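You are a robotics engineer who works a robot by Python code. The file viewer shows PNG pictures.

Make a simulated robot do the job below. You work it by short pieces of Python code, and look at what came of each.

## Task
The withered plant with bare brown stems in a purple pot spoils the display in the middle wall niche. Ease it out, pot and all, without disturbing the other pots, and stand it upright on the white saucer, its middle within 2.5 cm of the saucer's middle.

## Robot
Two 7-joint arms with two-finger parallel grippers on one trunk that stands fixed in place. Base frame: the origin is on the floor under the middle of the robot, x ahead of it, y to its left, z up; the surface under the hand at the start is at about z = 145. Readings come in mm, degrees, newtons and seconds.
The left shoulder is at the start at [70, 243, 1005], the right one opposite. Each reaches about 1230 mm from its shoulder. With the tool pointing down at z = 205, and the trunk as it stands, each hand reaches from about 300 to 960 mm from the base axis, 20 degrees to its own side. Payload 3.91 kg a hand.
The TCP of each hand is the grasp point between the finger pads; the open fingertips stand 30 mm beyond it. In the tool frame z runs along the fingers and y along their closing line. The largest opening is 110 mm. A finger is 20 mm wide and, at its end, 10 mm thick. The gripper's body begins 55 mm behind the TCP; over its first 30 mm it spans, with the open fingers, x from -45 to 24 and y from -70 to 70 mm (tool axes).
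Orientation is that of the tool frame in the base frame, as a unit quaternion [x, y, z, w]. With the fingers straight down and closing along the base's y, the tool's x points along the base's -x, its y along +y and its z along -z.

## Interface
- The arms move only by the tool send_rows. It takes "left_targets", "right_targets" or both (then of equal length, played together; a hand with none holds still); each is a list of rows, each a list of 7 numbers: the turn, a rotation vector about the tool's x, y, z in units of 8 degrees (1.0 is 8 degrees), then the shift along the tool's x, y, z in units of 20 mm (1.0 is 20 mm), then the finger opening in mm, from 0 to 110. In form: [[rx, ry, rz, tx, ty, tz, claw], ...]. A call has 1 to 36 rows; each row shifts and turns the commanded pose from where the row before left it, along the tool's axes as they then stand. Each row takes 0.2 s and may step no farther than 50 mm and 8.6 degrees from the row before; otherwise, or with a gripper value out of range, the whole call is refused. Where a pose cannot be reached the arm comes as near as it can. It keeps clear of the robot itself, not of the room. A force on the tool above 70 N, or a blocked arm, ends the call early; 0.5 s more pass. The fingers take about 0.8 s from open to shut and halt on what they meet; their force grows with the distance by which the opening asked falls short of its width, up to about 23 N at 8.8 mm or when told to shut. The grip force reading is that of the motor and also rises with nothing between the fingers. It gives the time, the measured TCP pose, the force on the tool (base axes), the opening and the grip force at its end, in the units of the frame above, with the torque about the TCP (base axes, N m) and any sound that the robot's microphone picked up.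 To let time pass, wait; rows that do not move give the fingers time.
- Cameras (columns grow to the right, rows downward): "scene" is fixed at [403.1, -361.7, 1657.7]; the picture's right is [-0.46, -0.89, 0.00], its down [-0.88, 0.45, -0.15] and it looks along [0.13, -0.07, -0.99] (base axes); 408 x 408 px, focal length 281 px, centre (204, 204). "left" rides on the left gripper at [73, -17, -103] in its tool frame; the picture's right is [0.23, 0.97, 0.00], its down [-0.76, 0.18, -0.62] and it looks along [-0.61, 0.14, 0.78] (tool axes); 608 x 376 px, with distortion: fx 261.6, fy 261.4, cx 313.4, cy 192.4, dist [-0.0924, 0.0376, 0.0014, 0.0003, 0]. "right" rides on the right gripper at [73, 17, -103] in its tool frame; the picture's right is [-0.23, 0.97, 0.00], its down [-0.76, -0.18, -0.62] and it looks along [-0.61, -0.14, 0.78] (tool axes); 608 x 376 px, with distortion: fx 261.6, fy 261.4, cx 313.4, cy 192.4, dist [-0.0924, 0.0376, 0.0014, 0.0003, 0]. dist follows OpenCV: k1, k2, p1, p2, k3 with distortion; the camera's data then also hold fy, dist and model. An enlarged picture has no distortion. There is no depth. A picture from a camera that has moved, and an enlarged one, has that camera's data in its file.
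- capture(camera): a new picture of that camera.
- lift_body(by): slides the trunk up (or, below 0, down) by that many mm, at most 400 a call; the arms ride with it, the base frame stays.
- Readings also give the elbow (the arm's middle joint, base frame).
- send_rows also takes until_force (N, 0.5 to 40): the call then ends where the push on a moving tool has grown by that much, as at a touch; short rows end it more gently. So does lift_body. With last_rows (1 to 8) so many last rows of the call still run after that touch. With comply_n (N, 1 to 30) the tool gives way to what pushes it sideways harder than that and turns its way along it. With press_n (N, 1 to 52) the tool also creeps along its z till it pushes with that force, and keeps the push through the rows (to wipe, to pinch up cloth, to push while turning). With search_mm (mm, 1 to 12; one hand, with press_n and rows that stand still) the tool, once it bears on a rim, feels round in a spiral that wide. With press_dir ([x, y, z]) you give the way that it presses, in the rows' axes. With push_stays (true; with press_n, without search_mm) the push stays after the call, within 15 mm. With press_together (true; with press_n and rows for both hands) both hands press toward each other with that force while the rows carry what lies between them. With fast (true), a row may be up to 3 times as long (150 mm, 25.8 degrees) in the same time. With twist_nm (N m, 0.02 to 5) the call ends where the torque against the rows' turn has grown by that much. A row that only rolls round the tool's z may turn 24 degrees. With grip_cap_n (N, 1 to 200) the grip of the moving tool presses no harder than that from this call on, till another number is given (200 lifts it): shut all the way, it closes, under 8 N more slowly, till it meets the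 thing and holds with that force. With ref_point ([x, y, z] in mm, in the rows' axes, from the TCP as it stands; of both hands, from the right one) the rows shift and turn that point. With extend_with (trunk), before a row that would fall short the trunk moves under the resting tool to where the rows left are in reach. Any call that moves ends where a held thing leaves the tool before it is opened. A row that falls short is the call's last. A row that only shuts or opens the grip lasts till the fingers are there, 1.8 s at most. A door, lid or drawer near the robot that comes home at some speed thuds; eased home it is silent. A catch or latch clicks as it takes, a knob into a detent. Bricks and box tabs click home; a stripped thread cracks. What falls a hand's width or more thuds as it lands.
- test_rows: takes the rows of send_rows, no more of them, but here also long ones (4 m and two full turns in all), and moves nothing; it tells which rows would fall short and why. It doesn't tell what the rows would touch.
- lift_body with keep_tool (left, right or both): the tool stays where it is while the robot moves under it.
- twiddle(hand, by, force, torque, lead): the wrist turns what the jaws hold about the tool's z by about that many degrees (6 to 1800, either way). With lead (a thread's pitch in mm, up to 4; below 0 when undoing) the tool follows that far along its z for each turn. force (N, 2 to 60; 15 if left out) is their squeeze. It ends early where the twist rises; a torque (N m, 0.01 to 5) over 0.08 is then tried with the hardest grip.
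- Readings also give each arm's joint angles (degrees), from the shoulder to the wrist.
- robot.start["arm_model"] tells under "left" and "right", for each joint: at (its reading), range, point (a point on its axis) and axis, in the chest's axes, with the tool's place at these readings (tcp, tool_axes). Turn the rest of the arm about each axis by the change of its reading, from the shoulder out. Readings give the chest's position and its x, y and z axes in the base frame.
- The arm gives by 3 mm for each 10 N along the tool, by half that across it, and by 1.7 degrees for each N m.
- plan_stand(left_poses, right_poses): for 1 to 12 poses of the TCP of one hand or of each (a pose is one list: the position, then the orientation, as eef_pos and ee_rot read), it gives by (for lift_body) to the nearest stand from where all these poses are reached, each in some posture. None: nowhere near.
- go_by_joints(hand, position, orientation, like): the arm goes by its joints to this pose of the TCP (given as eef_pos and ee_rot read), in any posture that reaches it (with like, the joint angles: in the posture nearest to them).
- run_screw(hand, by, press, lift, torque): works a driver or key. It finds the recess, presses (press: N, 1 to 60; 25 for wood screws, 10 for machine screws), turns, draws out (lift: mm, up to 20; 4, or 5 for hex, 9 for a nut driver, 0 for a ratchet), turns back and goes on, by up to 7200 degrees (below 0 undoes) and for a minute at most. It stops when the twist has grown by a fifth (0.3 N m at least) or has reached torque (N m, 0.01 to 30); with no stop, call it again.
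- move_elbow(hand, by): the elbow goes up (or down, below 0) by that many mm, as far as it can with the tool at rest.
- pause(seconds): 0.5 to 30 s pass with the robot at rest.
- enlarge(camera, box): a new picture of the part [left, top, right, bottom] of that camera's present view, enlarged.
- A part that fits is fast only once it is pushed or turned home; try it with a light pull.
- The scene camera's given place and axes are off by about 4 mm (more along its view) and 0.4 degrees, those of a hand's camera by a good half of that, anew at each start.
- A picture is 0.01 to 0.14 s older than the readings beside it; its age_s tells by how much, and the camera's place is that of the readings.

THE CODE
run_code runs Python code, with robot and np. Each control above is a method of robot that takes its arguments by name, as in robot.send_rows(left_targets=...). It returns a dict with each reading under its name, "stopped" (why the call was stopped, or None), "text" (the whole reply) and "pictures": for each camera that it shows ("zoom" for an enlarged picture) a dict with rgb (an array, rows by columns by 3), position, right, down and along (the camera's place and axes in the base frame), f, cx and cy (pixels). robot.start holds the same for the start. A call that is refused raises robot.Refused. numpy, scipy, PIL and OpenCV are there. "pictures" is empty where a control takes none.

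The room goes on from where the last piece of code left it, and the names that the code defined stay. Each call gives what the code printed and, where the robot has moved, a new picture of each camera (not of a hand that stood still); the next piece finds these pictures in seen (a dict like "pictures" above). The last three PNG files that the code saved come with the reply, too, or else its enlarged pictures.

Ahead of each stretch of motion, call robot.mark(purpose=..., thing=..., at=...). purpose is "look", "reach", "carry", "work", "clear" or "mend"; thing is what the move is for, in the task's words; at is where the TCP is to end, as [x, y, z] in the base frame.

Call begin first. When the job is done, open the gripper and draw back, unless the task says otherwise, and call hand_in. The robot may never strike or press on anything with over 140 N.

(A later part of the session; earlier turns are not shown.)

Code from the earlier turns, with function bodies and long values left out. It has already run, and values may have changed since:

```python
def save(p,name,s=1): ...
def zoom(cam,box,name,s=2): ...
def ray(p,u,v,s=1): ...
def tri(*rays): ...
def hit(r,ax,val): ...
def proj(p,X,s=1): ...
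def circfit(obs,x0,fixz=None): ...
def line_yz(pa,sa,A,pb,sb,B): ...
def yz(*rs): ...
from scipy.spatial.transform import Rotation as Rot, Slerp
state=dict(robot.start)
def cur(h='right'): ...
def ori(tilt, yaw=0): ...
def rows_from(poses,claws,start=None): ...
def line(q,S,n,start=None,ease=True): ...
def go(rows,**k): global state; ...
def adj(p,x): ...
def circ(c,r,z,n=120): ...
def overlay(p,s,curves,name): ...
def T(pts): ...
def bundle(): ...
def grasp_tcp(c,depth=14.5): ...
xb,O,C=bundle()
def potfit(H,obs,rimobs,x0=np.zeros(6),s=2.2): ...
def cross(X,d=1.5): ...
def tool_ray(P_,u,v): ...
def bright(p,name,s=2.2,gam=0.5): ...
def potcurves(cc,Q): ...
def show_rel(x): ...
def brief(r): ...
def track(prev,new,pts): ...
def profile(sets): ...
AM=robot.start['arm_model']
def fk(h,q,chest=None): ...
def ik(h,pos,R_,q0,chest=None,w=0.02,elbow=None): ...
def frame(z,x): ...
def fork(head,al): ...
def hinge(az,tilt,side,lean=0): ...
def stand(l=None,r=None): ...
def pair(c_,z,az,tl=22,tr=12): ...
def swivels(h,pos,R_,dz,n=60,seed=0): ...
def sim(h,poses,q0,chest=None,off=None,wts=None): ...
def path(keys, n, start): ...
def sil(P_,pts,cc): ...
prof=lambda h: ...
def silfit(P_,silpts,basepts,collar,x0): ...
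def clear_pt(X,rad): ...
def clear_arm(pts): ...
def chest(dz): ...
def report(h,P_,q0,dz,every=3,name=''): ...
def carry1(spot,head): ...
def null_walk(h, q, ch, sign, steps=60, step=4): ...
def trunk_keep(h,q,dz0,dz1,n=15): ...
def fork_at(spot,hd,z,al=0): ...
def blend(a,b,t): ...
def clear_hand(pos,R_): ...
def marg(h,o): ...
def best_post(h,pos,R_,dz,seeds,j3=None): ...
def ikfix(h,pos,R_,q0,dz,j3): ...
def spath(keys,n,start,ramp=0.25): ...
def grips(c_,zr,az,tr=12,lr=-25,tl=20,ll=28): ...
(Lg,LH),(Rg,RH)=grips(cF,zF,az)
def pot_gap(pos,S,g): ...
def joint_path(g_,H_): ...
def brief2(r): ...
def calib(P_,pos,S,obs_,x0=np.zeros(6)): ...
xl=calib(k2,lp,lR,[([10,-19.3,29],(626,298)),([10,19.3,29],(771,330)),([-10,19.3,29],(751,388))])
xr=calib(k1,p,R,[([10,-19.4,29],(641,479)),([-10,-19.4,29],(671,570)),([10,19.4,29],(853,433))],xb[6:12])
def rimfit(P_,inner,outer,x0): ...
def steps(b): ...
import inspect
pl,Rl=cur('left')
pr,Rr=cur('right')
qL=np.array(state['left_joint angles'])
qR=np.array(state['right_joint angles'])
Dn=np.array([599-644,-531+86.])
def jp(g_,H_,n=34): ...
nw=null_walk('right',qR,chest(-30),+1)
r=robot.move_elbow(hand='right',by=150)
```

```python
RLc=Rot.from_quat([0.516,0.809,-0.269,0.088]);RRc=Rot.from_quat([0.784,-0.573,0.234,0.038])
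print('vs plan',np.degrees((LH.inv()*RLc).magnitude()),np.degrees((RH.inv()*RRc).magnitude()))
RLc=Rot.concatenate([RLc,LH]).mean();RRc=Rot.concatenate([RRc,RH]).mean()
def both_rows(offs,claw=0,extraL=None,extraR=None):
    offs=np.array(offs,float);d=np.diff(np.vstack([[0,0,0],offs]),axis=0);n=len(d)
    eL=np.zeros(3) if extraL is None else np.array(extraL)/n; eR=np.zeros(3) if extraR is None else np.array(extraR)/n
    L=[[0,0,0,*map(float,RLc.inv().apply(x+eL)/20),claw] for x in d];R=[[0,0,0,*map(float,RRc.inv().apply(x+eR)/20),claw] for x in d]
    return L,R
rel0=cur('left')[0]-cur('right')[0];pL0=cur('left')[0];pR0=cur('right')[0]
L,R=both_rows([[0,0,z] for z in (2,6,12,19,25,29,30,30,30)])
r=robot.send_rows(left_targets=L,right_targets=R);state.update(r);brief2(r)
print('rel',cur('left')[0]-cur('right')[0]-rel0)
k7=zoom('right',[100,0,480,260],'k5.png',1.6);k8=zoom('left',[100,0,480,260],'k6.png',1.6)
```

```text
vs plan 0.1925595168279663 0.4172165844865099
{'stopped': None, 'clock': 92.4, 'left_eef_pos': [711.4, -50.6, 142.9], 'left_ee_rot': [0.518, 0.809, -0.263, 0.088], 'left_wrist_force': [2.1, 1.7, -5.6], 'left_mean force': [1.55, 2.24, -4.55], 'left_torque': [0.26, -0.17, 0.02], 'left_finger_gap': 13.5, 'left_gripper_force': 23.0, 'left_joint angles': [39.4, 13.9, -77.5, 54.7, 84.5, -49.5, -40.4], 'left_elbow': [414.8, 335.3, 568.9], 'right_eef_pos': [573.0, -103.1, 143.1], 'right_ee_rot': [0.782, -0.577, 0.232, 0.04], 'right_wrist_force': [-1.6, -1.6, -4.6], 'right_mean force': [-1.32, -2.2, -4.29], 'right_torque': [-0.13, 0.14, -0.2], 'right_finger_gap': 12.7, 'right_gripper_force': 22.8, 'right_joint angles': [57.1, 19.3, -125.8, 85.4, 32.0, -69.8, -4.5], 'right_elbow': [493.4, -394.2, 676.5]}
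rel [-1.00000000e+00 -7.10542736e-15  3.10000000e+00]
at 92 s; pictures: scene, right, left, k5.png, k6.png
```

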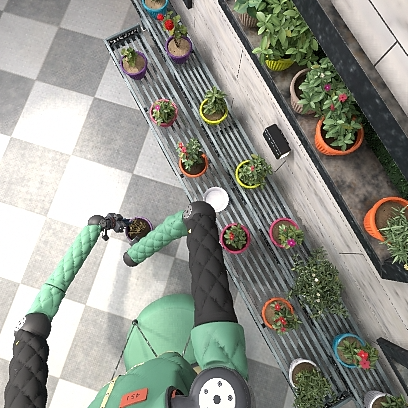

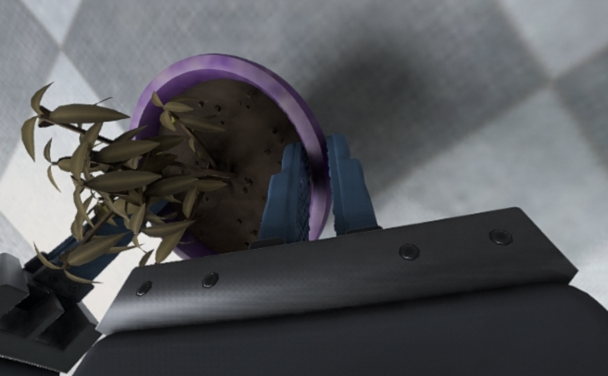

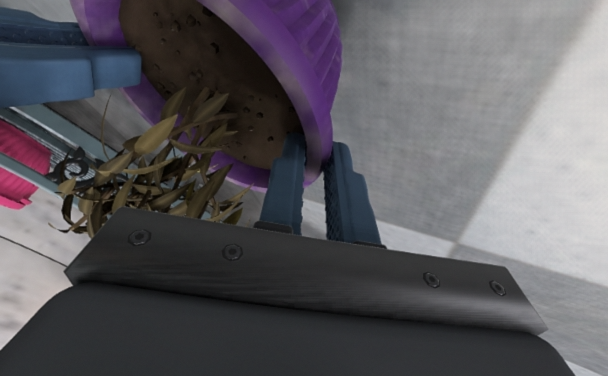

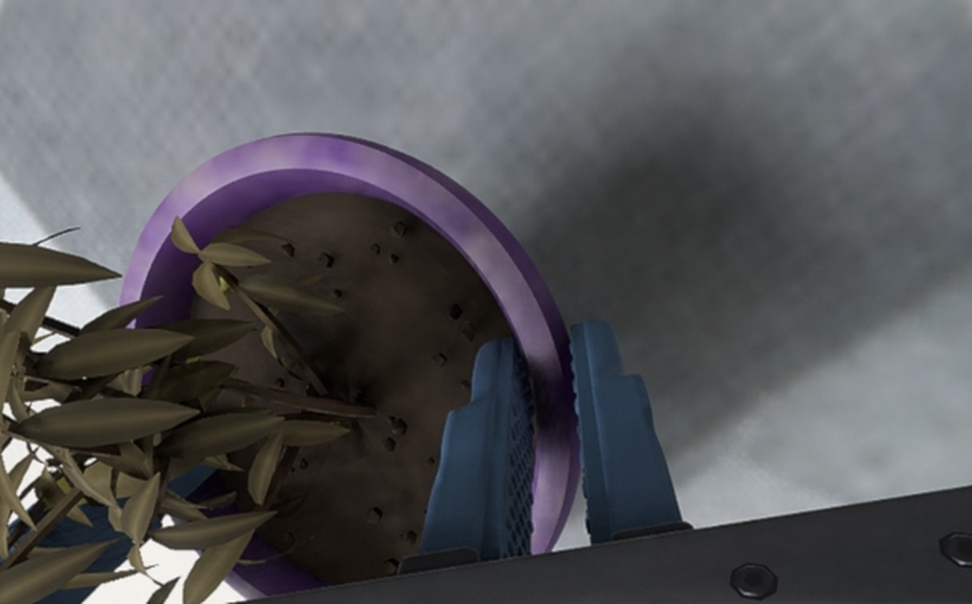

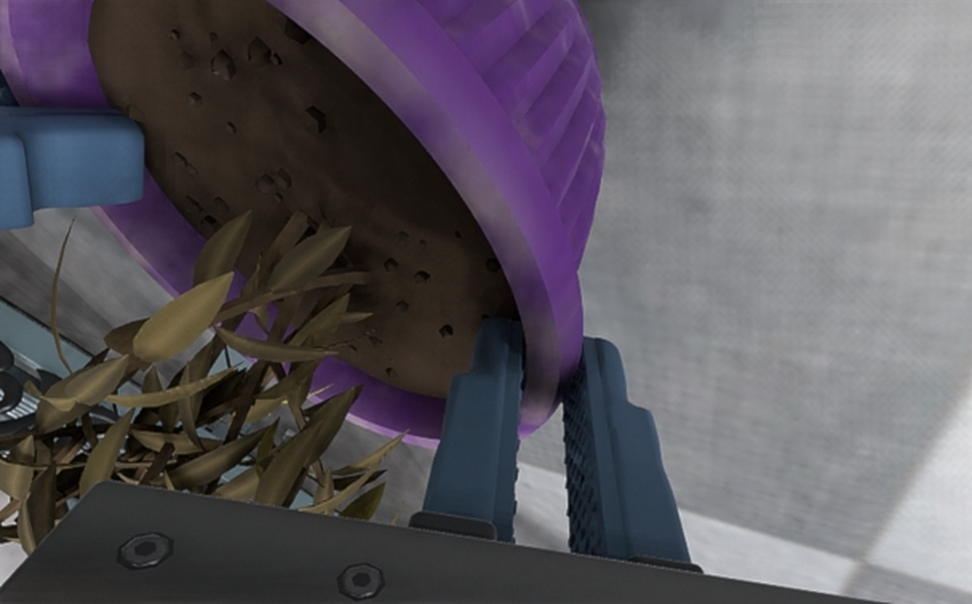

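```python
I=Rot.identity()
P=spath([(0.4,[0,-22,130],I),(0.72,[-7,-95,198],I),(1,[-20,-205,210],I)],22,(np.zeros(3),I),ramp=0.22)
offs=[p for p,_ in P]+[P[-1][0]]*2
L,R=both_rows(offs)
print(np.linalg.norm(np.diff(np.array(offs),axis=0),axis=1).round())
t=robot.test_rows(left_targets=L,right_targets=R);print(t['text'][:600])
r=robot.send_rows(left_targets=L,right_targets=R);state.update(r);brief2(r);print(r['chest position'])
print('rel',cur('left')[0]-cur('right')[0]-rel0,'moved',cur('left')[0]-pL0,cur('right')[0]-pR0)
k7=zoom('right',[100,0,480,260],'k5.png',1.6);k8=zoom('left',[100,0,480,260],'k6.png',1.6)
```

```text
[10. 15. 18. 19. 18. 17. 16. 15. 15. 17. 18. 19. 18. 17. 17. 20. 21. 21.
 18. 12.  4.  0.  0.]
every row is in reach
{'stopped': None, 'clock': 97.3, 'left_eef_pos': [690.4, -255.7, 355.5], 'left_ee_rot': [0.518, 0.809, -0.265, 0.087], 'left_wrist_force': [2.1, 2.7, -5.2], 'left_mean force': [2.14, 2.17, -4.82], 'left_torque': [0.23, -0.16, -0.01], 'left_finger_gap': 13.6, 'left_gripper_force': 22.9, 'left_joint angles': [48.9, 7.5, -80.8, 73.0, 73.5, -56.7, -8.8], 'left_elbow': [482.9, 273.0, 625.0], 'right_eef_pos': [552.8, -308.1, 356.1], 'right_ee_rot': [0.782, -0.577, 0.232, 0.04], 'right_wrist_force': [-2.4, -2.0, -4.6], 'right_mean force': [-1.54, -2.76, -3.99], 'right_torque': [-0.11, 0.19, -0.22], 'right_finger_gap': 12.7, 'right_gripper_force': 22.9, 'right_joint angles': [69.0, 50.4, -122.3, 116.4, 28.3, -75.4, -15.3], 'right_elbow': [407.7, -640.0, 826.6]}
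[9.8, -3.0, 976.7]
rel [-1.8 -0.1  2.7] moved [ -21.2 -206.4  242.7] [ -19.4 -206.3  240. ]
at 97 s; pictures: scene, right, left, k5.png, k6.png
```

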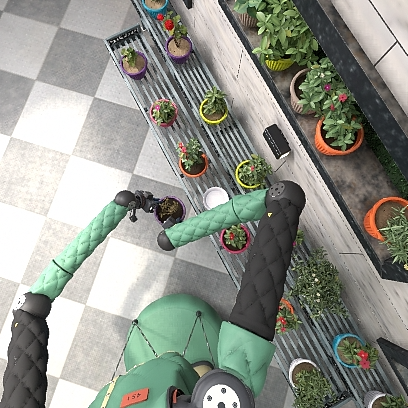

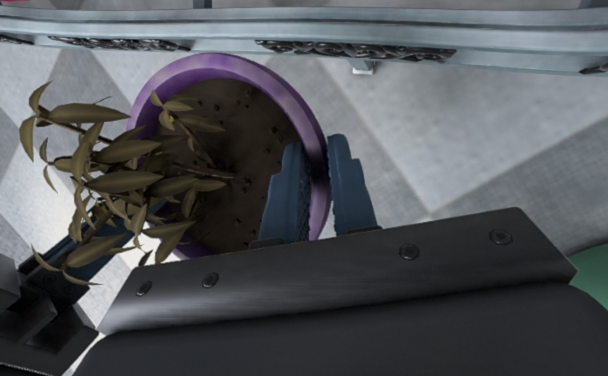

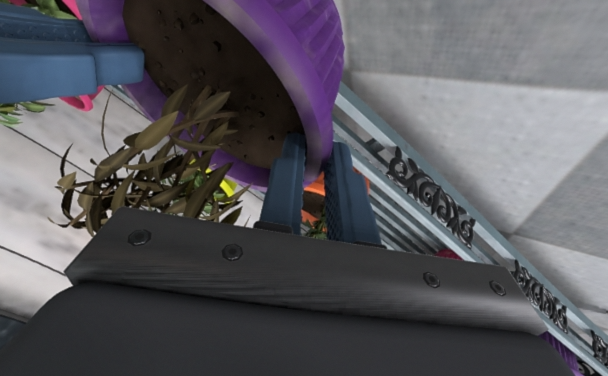

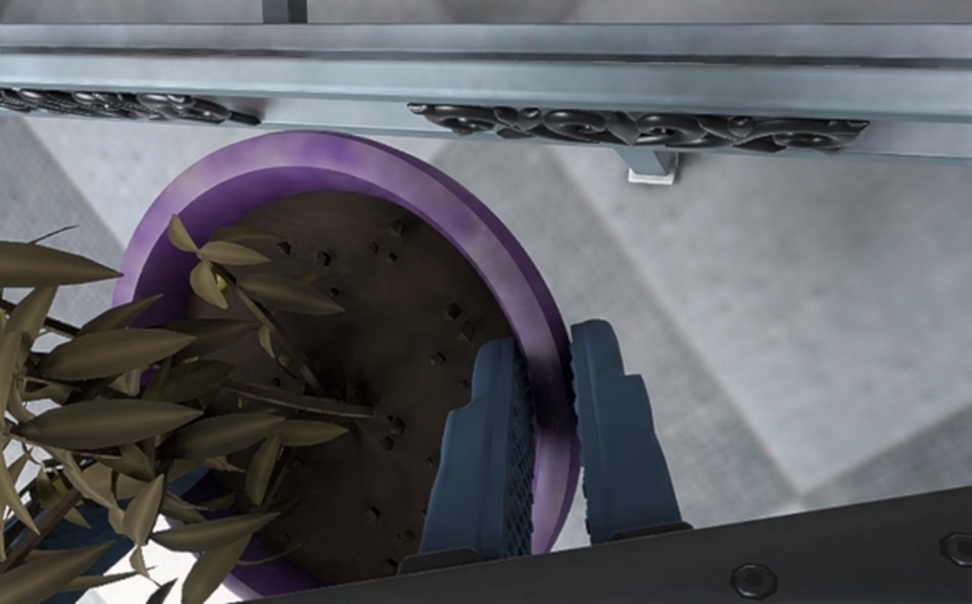

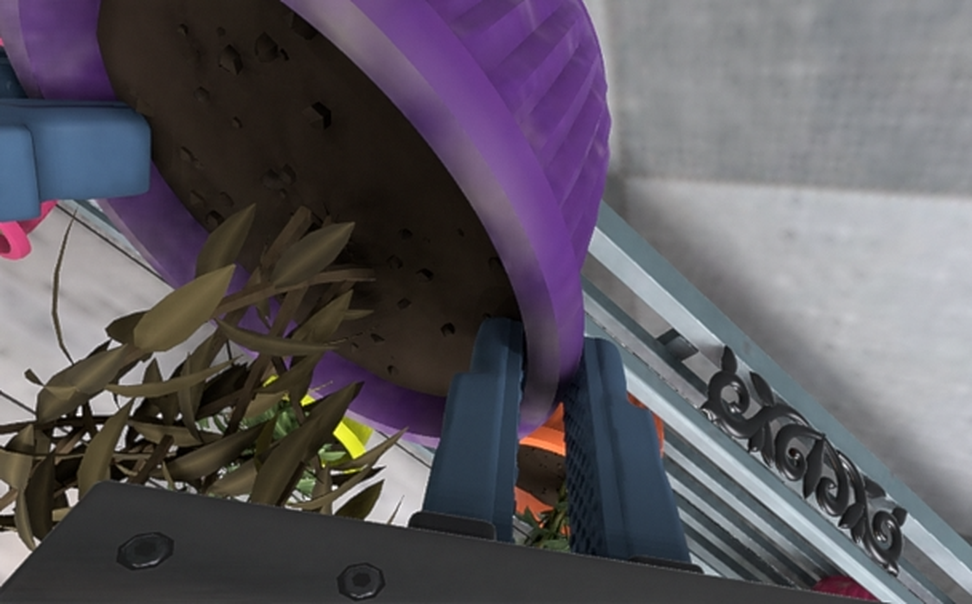

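```python
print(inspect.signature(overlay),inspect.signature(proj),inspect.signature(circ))
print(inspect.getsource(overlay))
zl=robot.enlarge(camera='left',box=[0,0,200,220])['pictures']['zoom']
print(zl['position'],zl['rgb'].shape)
a=adj(zl,xl)
for z in range(150,480,30): print(z,np.round(proj(a,np.array([377,-518,z]))))
save(zl,'a.png',1.8)
zs=zoom('scene',[190,170,290,270],'b.png',2.2)
```

```text
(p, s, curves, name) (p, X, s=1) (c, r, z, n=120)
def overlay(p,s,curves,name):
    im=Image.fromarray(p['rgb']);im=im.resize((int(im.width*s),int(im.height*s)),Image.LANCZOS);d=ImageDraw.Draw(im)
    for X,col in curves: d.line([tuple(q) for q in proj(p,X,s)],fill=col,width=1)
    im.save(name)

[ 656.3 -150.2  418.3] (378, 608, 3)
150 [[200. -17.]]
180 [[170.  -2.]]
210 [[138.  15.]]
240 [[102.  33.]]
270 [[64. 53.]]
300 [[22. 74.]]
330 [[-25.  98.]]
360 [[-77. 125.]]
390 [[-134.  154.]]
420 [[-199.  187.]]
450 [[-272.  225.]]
at 97 s; pictures: a.png, b.png
```

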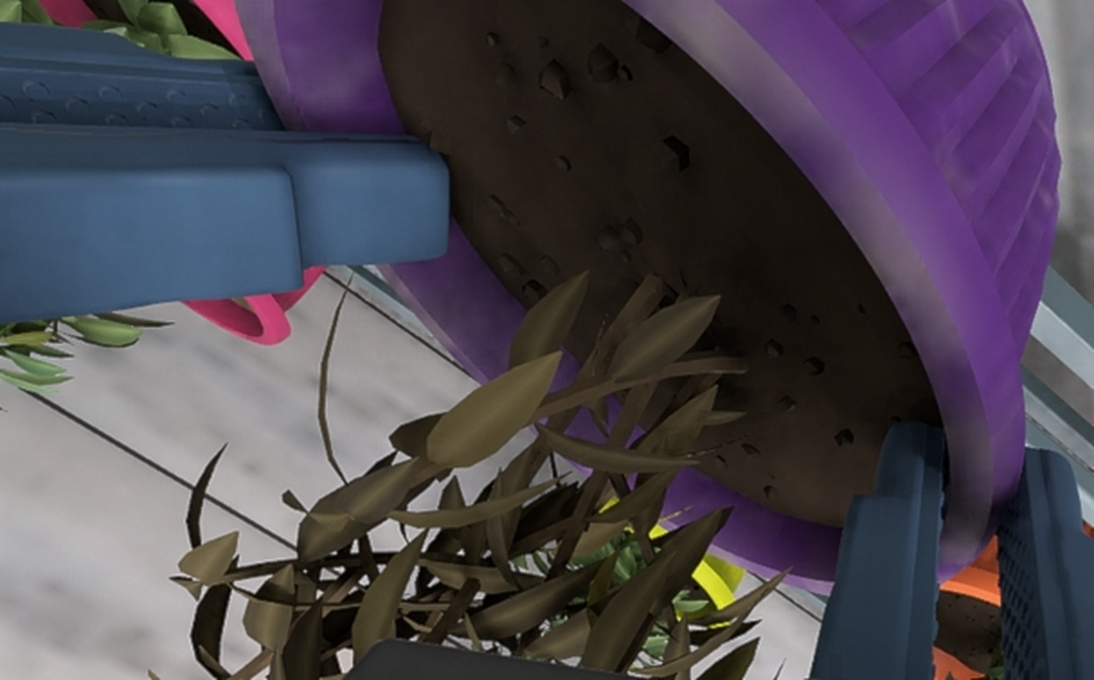

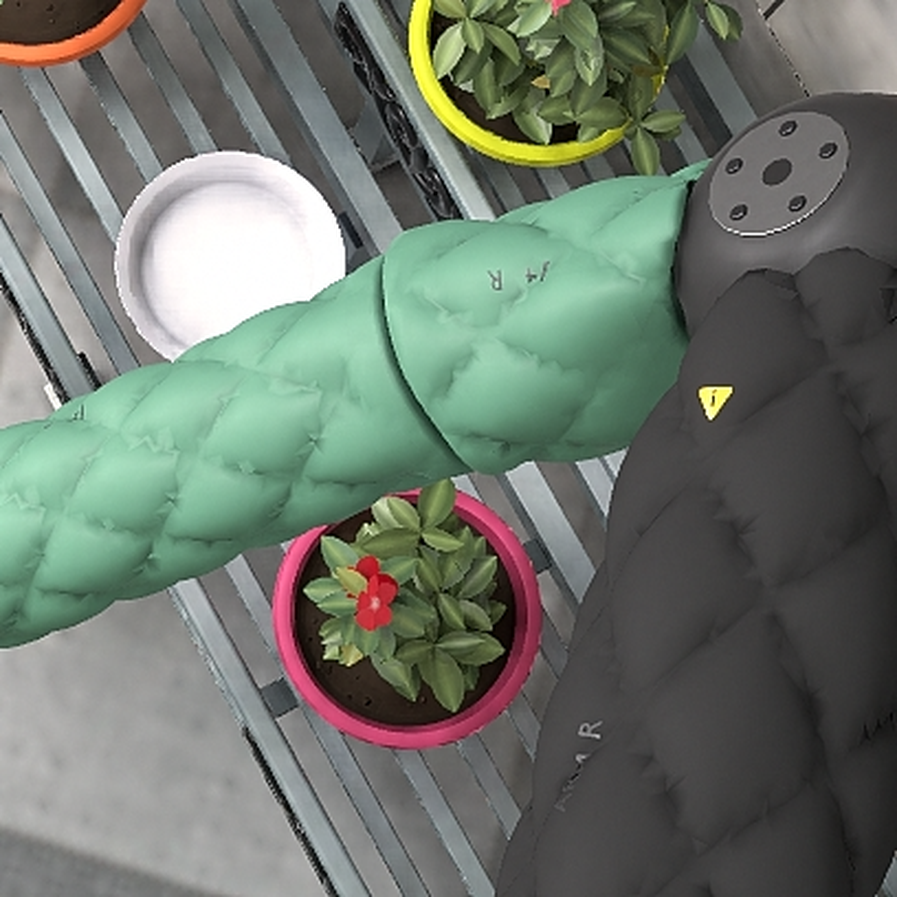

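```python
pl,Rl=cur('left');pr,Rr=cur('right')
cen=np.array([644,-86,101.5])+((pl-pL0)+(pr-pR0))/2
print('pot rim centre now',cen)
sh=np.array([599,-531,250.5])-cen;print('shift',sh)
for h,p,R_ in (('left',pl,Rl),('right',pr,Rr)):
    print(h)
    for nm,v in (('tcp',[0,0,0]),('cam',[73,17 if h=='right' else -17,-103]),('b1',[-45,70,-55]),('b2',[24,70,-55]),('b3',[-45,-70,-55]),('b4',[24,-70,-55]),('wrist',[0,0,-185])):
        print('  ',nm,(p+sh+R_.apply(v)).round())
S=adj(zs,xb[:6])
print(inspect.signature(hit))
for nm,px,z in (('leaf',(437,482),330),('leaf',(400,495),330),('flower',(375,590),370),('pinkrim',(420,490),255),('yellow rim',(540,165),330)):
    print(nm,np.round(hit(S,px[0]/2.2,px[1]/2.2,z)))
```

```text
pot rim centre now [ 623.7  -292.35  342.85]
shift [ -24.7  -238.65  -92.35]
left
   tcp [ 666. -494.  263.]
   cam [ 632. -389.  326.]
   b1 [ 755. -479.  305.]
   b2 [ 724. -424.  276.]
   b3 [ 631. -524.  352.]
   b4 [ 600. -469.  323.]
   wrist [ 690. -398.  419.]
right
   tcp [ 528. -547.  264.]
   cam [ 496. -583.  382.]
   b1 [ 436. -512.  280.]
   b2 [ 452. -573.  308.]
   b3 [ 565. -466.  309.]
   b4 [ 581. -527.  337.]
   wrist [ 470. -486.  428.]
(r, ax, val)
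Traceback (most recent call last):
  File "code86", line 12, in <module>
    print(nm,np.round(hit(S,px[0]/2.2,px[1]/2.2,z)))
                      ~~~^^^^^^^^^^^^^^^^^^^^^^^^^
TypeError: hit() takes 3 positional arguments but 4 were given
at 97 s; pictures: none, as the robot has not moved
```

```python
def H(px,z,P=S,s=2.2): return hit(ray(P,px[0]/s,px[1]/s),2,z)
pts=np.array([H(p,247) for p in [(273,615),(300,705),(360,742),(420,748),(490,725),(535,660),(540,590),(510,525),(470,495),(295,542)]])
A=np.c_[2*pts[:,:2],np.ones(len(pts))];c=np.linalg.lstsq(A,(pts[:,:2]**2).sum(1),rcond=None)[0];print('pink',c[:2],np.sqrt(c[2]+c[0]**2+c[1]**2))
for px in [(440,480),(420,490),(385,495),(372,505),(322,537),(305,590),(325,660),(505,650),(500,560),(375,590)]:
    print(px,[H(px,z)[:2].round() for z in (280,320,360)])
```

```text
pink [ 369.61767562 -515.78718397] 75.07311525059664
(440, 480) [array([ 426., -563.]), array([ 425., -557.]), array([ 425., -551.])]
(420, 490) [array([ 426., -550.]), array([ 426., -545.]), array([ 425., -539.])]
(385, 495) [array([ 433., -532.]), array([ 432., -527.]), array([ 431., -522.])]
(372, 505) [array([ 431., -523.]), array([ 430., -518.]), array([ 430., -514.])]
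(322, 537) [array([ 428., -491.]), array([ 428., -487.]), array([ 427., -483.])]
(305, 590) [array([ 407., -469.]), array([ 407., -466.]), array([ 407., -463.])]
(325, 660) [array([ 369., -461.]), array([ 370., -458.]), array([ 371., -455.])]
(505, 650) [array([ 329., -550.]), array([ 331., -544.]), array([ 333., -539.])]
(500, 560) [array([ 373., -571.]), array([ 374., -565.]), array([ 374., -558.])]
(375, 590) [array([ 390., -503.]), array([ 390., -499.]), array([ 391., -494.])]
at 97 s; pictures: none, as the robot has not moved
```

```python
P=spath([(0.45,[-10,-120,0],I),(0.75,[-18,-205,-8],I),(1,[-22,-238,-42],I)],20,(np.zeros(3),I),ramp=0.28)
offs=[p for p,_ in P]+[P[-1][0]]*2
report('left',[(pl+o,Rl) for o in offs],state['left_joint angles'],-29,0)
qe=report('right',[(pr+o,Rr) for o in offs],state['right_joint angles'],-29,7)
print([(round(cen[1]+o[1]),round(cen[2]-101+o[2])) for o in offs])
L,R=both_rows(offs,extraL=[-0.3,-0.3,-0.5],extraR=[0.3,0.3,0.5])
t=robot.test_rows(left_targets=L,right_targets=R);print(t['text'][:600])
if 'every row is in reach' in t['text']:
    r=robot.send_rows(left_targets=L,right_targets=R);state.update(r);brief2(r);print(r['chest position'])
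    print('rel',cur('left')[0]-cur('right')[0]-rel0,'moved',cur('left')[0]-pL0,cur('right')[0]-pR0)
    k7=zoom('right',[60,0,480,260],'k5.png',1.6);k8=zoom('left',[100,0,520,260],'k6.png',1.6);zs=zoom('scene',[170,150,270,250],'b.png',2.2)
```

```text
left dz -29 worst (30, 1) err 41.5
 right dz -29 worst (10, 0) err 0.0
    [ 546. -390.  356.] [  70.   58. -124.  115.   27.  -68.  -20.] [ 356. -684.  852.] (103, 8)
    [ 535. -513.  348.] [  72.   68. -127.  111.   24.  -58.  -27.] [ 282. -732.  883.] (48, 0)
    [ 531. -546.  314.] [  69.   67. -128.  107.   22.  -53.  -26.] [ 279. -731.  874.] (10, 0)
    [ 531. -546.  314.] [  69.   67. -128.  107.   22.  -53.  -26.] [ 279. -731.  874.] (10, 0)
[(-295, 242), (-301, 242), (-312, 242), (-325, 242), (-341, 242), (-358, 242), (-375, 242), (-392, 242), (-409, 242), (-427, 242), (-447, 241), (-466, 239), (-484, 237), (-497, 234), (-508, 229), (-517, 222), (-524, 213), (-528, 206), (-530, 201), (-530, 200), (-530, 200), (-530, 200)]
left hand would fall short: row 19 (row 19: the arm would meet the robot's body; short by 5.0 mm and 0.0 degrees; the last pose is in reach with the trunk moved by -150.0 mm; with extend_with the robot looks for a place from which the rows are in reach)
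at 97 s; pictures: scene
```

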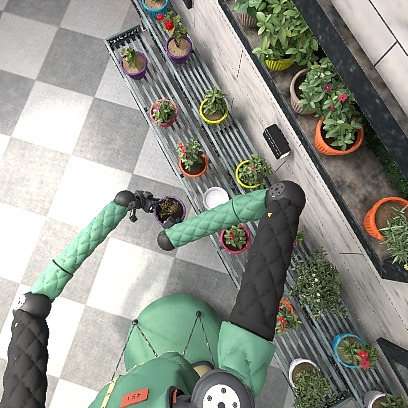

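```python
print(AM['left']['range'])
report('left',[(pl+o,Rl) for o in offs],state['left_joint angles'],-29,2)
for dy,dz_ in ((-238,0),(-260,0),(-280,0),(-238,-20),(-238,20),(-260,20),(-280,20),(-280,50)):
    P=spath([(0.5,[-10,dy/2,max(dz_,0)/2],I),(1,[-22,dy,dz_],I)],18,(np.zeros(3),I),ramp=0.28)
    L,R=both_rows([p for p,_ in P])
    t=robot.test_rows(left_targets=L,right_targets=R);print(dy,dz_,t['text'][:260])
```

```text
[[-66.0, 170.0], [-23.0, 147.0], [-147.0, 147.0], [2.0, 144.0], [-164.0, 164.0], [-115.0, 115.0], [-172.0, 172.0]]
 left dz -29 worst (30, 1) err 41.5
    [ 690. -265.  356.] [ 49.   6. -81.  70.  74. -57. -10.] [479. 262. 624.] (218, 1)
    [ 688. -289.  356.] [ 49.   4. -81.  68.  74. -57. -10.] [480. 239. 625.] (195, 1)
    [ 685. -321.  356.] [ 49.   0. -81.  65.  73. -56.  -9.] [480. 208. 627.] (166, 1)
    [ 682. -355.  356.] [ 49.  -3. -81.  61.  73. -56.  -9.] [479. 174. 630.] (136, 1)
    [ 679. -390.  355.] [ 49.  -7. -82.  57.  73. -55. -10.] [475. 137. 635.] (105, 1)
    [ 676. -430.  352.] [ 50. -12. -82.  51.  73. -55. -11.] [467.  92. 642.] (73, 1)
    [ 672. -461.  347.] [ 49. -17. -81.  44.  74. -54. -13.] [457.  53. 650.] (49, 1)
    [ 670. -481.  335.] [ 49. -20. -81.  38.  75. -53. -17.] [444.  20. 656.] (35, 1)
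    [ 669. -491.  320.] [ 50. -23. -85.  32.  80. -50. -19.] [439.  -1. 667.] (30, 1)
    [ 668. -494.  314.] [ 46. -23. -75.  30.  69. -53. -20.] [425.  -0. 649.] (38, 1)
    [ 668. -494.  314.] [ 46. -23. -74.  30.  68. -53. -20.] [423.  -0. 647.] (39, 1)
-238 0 every row is in reach
-260 0 left hand would fall short: row 17 (row 17: the arm would meet the robot's body; short by 8.0 mm and 0.0 degrees; the last pose is in reach with the trunk moved by -150.0 mm; with extend_with the robot looks for a place from which the rows are in reach)
-280 0 left hand would fall short: row 16, 17 (row 16: joint 2 at its end (1 is at the shoulder); short by 15.0 mm and 0.0 degrees; the last pose is in reach with the trunk moved by -200.0 mm; with extend_with the robot looks for a place from which the rows are in re
-238 -20 every row is in reach
-238 20 every row is in reach
-260 20 every row is in reach
-280 20 left hand would fall short: row 16, 17 (row 16: joint 2 at its end (1 is at the shoulder); short by 7.0 mm and 0.0 degrees; the last pose is in reach with the trunk moved by -150.0 mm; with extend_with the robot looks for a place from which the rows are in rea
-280 50 left hand would fall short: row 17 (row 17: joint 2 at its end (1 is at the shoulder); short by 8.0 mm and 0.0 degrees; the last pose is in reach with the trunk moved by -150.0 mm; with extend_with the robot looks for a place from which the rows are in reach)
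at 97 s; pictures: scene
```

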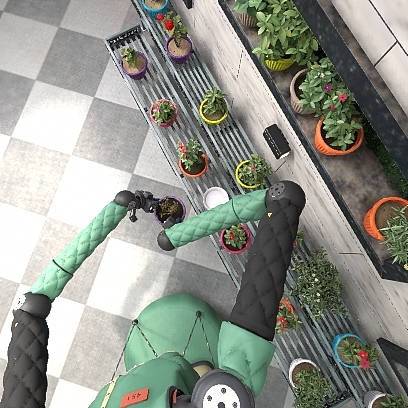

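```python
P=spath([(0.5,[-11,-119,7],I),(1,[-22,-238,12],I)],18,(np.zeros(3),I),ramp=0.3)
offs=[p for p,_ in P]+[P[-1][0]]*2
L,R=both_rows(offs,extraL=[-0.3,-0.3,-0.5],extraR=[0.3,0.3,0.5])
t=robot.test_rows(left_targets=L,right_targets=R);print(t['text'][:300])
if 'every row is in reach' in t['text']:
    r=robot.send_rows(left_targets=L,right_targets=R);state.update(r);brief2(r);print(r['chest position'])
    rel=cur('left')[0]-cur('right')[0]-rel0
    print('rel',rel,'moved',cur('left')[0]-pL0,cur('right')[0]-pR0)
    hi=r['pictures']
    k7=zoom('right',[60,0,480,260],'k5.png',1.6);k8=zoom('left',[100,0,520,260],'k6.png',1.6);zs=zoom('scene',[170,150,270,250],'b.png',2.2)
```

```text
every row is in reach
{'stopped': None, 'clock': 101.6, 'left_eef_pos': [668.9, -495.0, 364.6], 'left_ee_rot': [0.519, 0.808, -0.263, 0.088], 'left_wrist_force': [5.0, 2.2, -6.2], 'left_mean force': [4.55, 2.86, -5.13], 'left_torque': [0.15, -0.3, -0.07], 'left_finger_gap': 13.6, 'left_gripper_force': 22.9, 'left_joint angles': [50.3, -18.8, -81.0, 44.5, 72.4, -54.3, -10.8], 'left_elbow': [456.9, 34.0, 659.1], 'right_eef_pos': [530.7, -545.2, 364.3], 'right_ee_rot': [0.783, -0.577, 0.231, 0.039], 'right_wrist_force': [-5.5, -3.5, -3.3], 'right_mean force': [-4.51, -2.36, -3.66], 'right_torque': [-0.02, 0.15, -0.18], 'right_finger_gap': 12.7, 'right_gripper_force': 23.4, 'right_joint angles': [69.3, 73.4, -121.5, 113.4, 24.5, -57.9, -32.2], 'right_elbow': [235.7, -750.7, 893.3]}
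[7.6, -7.8, 974.9]
rel [-1.2 -2.3  3.6] moved [ -42.7 -445.7  251.8] [ -41.5 -443.4  248.2]
at 102 s; pictures: scene, right, left, k5.png, k6.png, b.png
```

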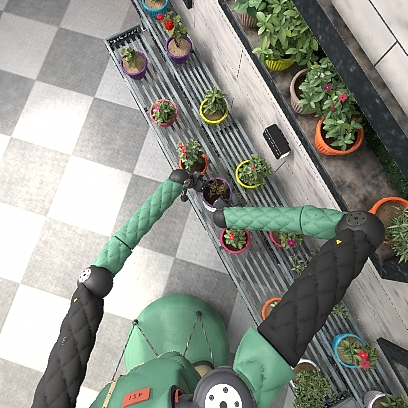

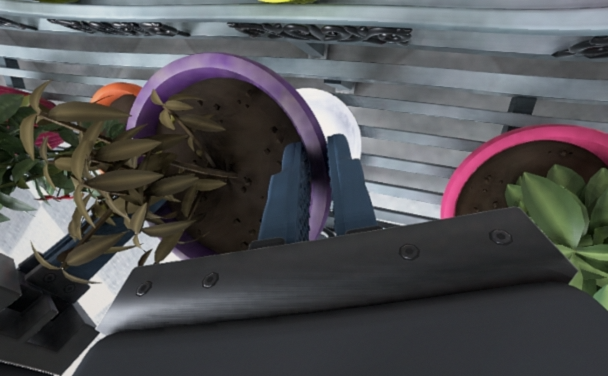

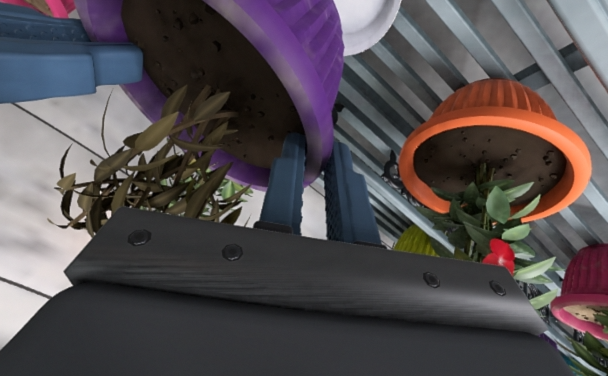

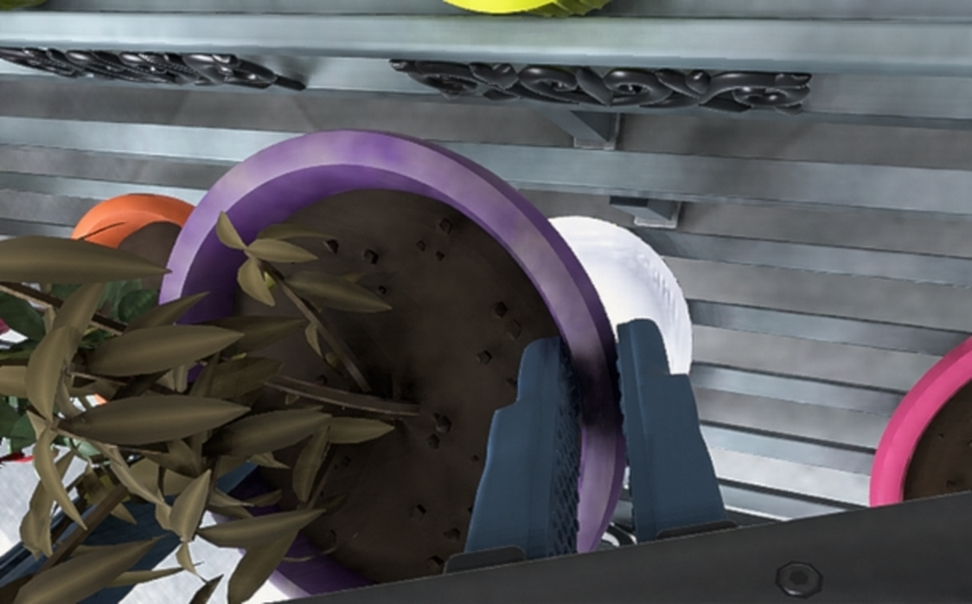

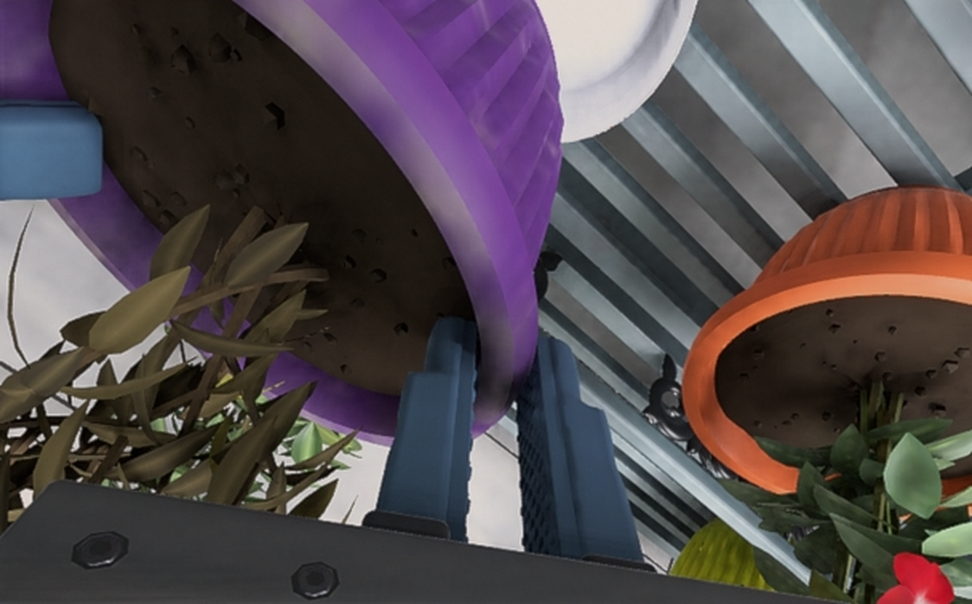

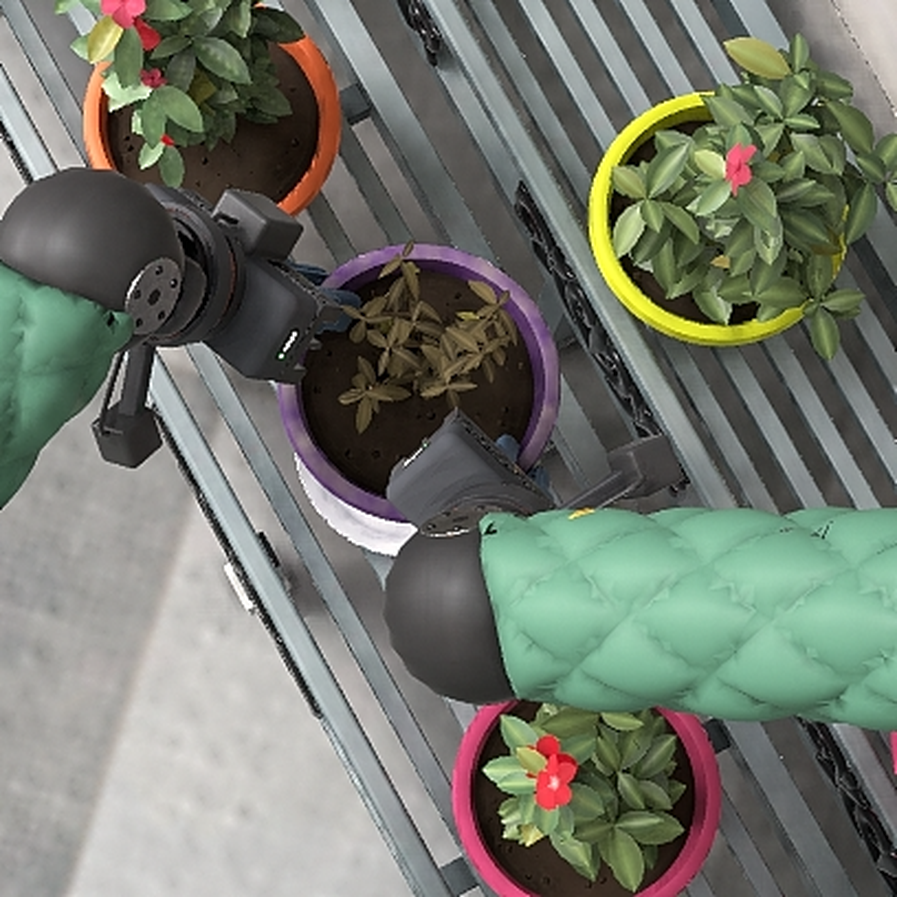

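```python
A7=adj(k7,xr);A8=adj(k8,xl);S=adj(zs,xb[:6])
obs=[(A7,1.6,[(556,217),(590,218),(625,228),(660,255),(682,290),(691,325),(691,360)]),
     (A8,1.6,[(568,142),(600,134),(635,112),(665,78),(685,42),(696,6)])]
print(circfit(obs,[599,-531,170,69],fixz=170),circfit(obs,[599,-531,170,69]))
print('scene',circfit(obs+[(S,2.2,[(298,470),(310,500),(335,528),(365,548),(392,556)])],[599,-531,170,69]))
pl,Rl=cur('left');pr,Rr=cur('right')
cen=np.array([644,-86,101.5])+((pl-pL0)+(pr-pR0))/2;print('pot',cen)
print('pot scene',circfit([(S,2.2,[(278,400),(297,460),(345,505),(400,521),(545,440),(560,380),(545,315),(500,266),(440,245),(380,246),(330,275)])],[600,-530,350,72],fixz=cen[2]))
cv=[(circ([599,-531],69,170),'red'),(circ(cen[:2],72.5,cen[2]),'lime')]
overlay(A7,1.6,cv,'a.png');overlay(A8,1.6,cv,'b.png');overlay(S,2.2,cv,'c.png')
```

```text
(array([ 599.5, -531. ,  170. ,   68.7]), np.float64(0.65)) (array([ 599.4, -530.9,  170.5,   68.7]), np.float64(0.6))
scene (array([ 599.1, -530.3,  171.4,   69. ]), np.float64(0.79))
pot [ 601.9  -530.55  351.5 ]
pot scene (array([ 603. , -527.9,  350.1,   75.1]), np.float64(1.64))
at 102 s; pictures: a.png, b.png, c.png
```

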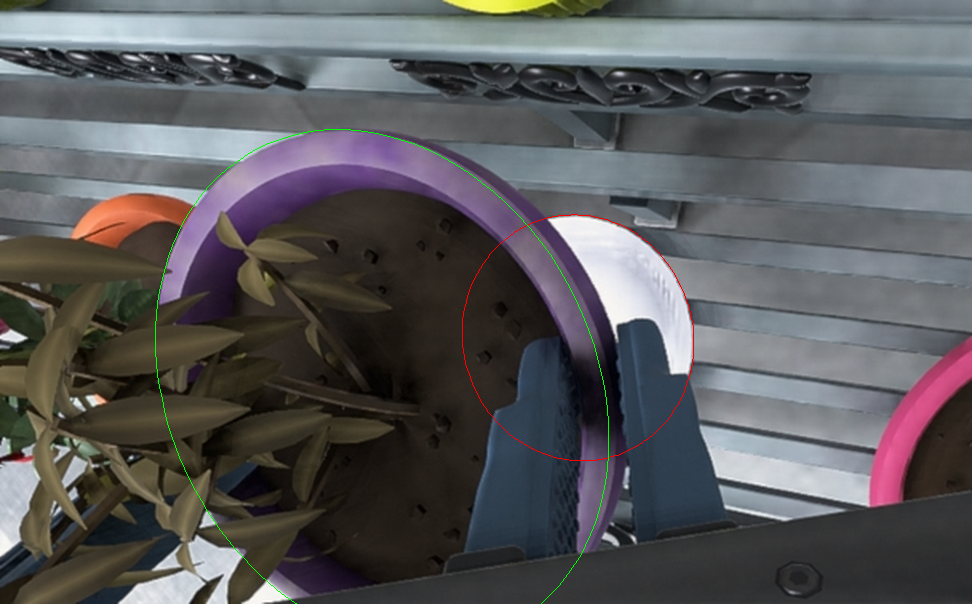

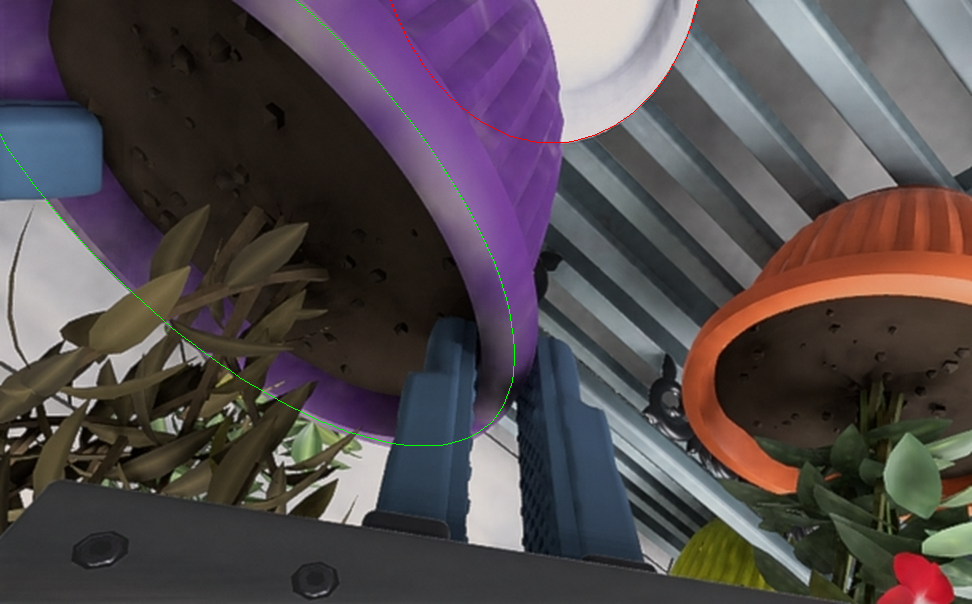

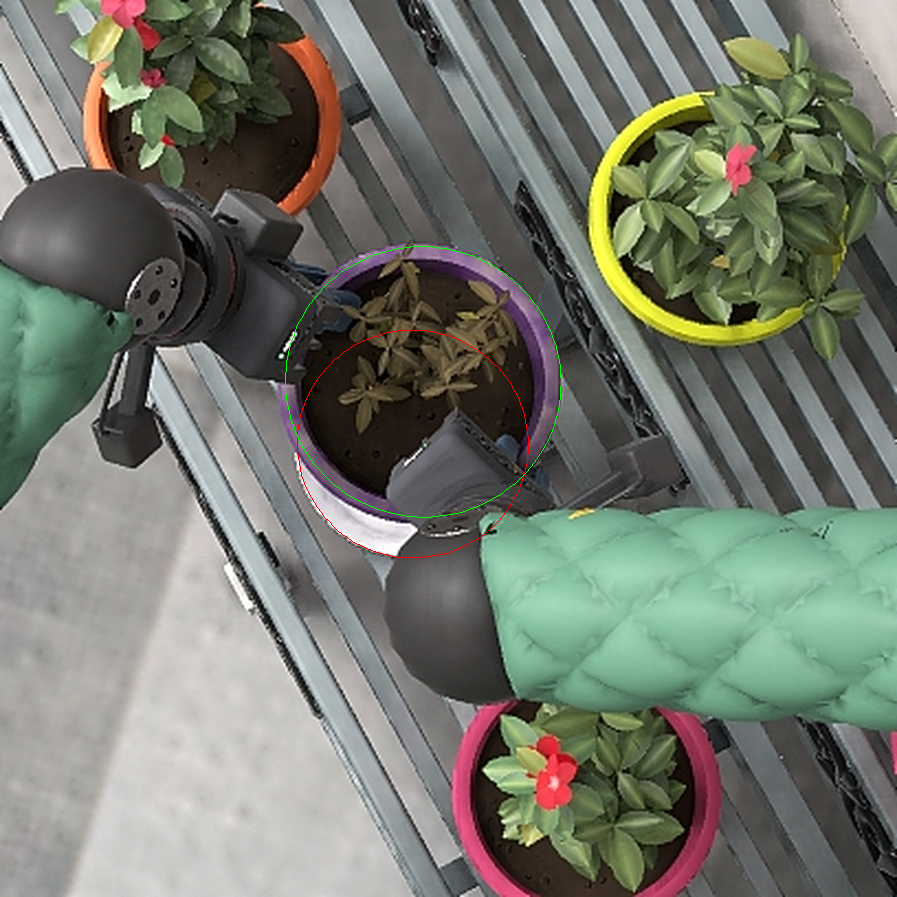

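```python
robot.mark(purpose='carry',thing='withered plant in the purple pot',at=[531,-545,263])
r=robot.lift_body(by=-86);state.update(r);brief2(r)
ok=r['stopped'] is None and r['left_wrist_force'][2]+r['right_wrist_force'][2]<-5
if ok:
    r=robot.lift_body(by=-17,until_force=3.5);state.update(r);brief2(r);print(r['text'][:300])
print('rel',cur('left')[0]-cur('right')[0]-rel0,'moved',cur('left')[0]-pL0,cur('right')[0]-pR0)
k7=zoom('right',[60,0,608,340],'k5.png',1.6);k8=zoom('left',[100,0,608,316],'k6.png',1.6);zs=zoom('scene',[170,150,270,250],'b.png',2.2)
```

```text
{'stopped': None, 'clock': 103.2, 'left_eef_pos': [669.9, -495.1, 280.8], 'left_ee_rot': [0.518, 0.809, -0.263, 0.089], 'left_wrist_force': [5.3, 2.8, -4.1], 'left_torque': [0.18, -0.19, 0.03], 'left_finger_gap': 13.6, 'left_gripper_force': 23.1, 'left_joint angles': [50.9, -18.8, -82.0, 44.5, 73.4, -53.8, -10.5], 'left_elbow': [458.6, 31.5, 577.3], 'right_eef_pos': [531.2, -546.8, 279.1], 'right_ee_rot': [0.782, -0.577, 0.231, 0.041], 'right_wrist_force': [-5.4, -3.0, -5.6], 'right_torque': [-0.1, 0.27, -0.23], 'right_finger_gap': 12.9, 'right_gripper_force': 22.9, 'right_joint angles': [70.5, 73.3, -122.7, 113.4, 24.8, -57.9, -32.1], 'right_elbow': [236.1, -751.4, 808.6]}
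{'stopped': 'the force on the tool changed by as much as was asked; the commanded pose is now the measured one', 'clock': 105.0, 'left_eef_pos': [669.0, -493.7, 266.6], 'left_ee_rot': [0.518, 0.81, -0.26, 0.088], 'left_wrist_force': [1.5, 1.9, -3.2], 'left_torque': [0.14, -0.15, 0.05], 'left_finger_gap': 13.6, 'left_gripper_force': 22.8, 'left_joint angles': [50.9, -18.9, -82.0, 44.2, 73.2, -54.0, -10.6], 'left_elbow': [461.7, 31.5, 565.6], 'right_eef_pos': [531.7, -546.1, 262.4], 'right_ee_rot': [0.781, -0.579, 0.229, 0.043], 'right_wrist_force': [-1.2, -1.9, -1.9], 'right_torque': [-0.08, 0.05, -0.17], 'right_finger_gap': 12.7, 'right_gripper_force': 22.7, 'right_joint angles': [70.6, 73.0, -123.0, 113.0, 25.1, -57.8, -31.9], 'right_elbow': [239.2, -752.4, 794.1]}
clock: 105.0
left_eef_pos: [669.0, -493.7, 266.6]
left_ee_rot: [0.518, 0.81, -0.26, 0.088]
left_wrist_force: [1.5, 1.9, -3.2]
left_torque: [0.14, -0.15, 0.05]
left_finger_gap: 13.6
left_gripper_force: 22.8
left_joint angles: [50.9, -18.9, -82.0, 44.2, 73.2, -54.0, -10.6]
left_elbow: [461.7, 31.5, 56
rel [-2.1 -0.1  7.5] moved [ -42.6 -444.4  153.8] [ -40.5 -444.3  146.3]
at 105 s; pictures: scene, right, left, k5.png, k6.png, b.png
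```

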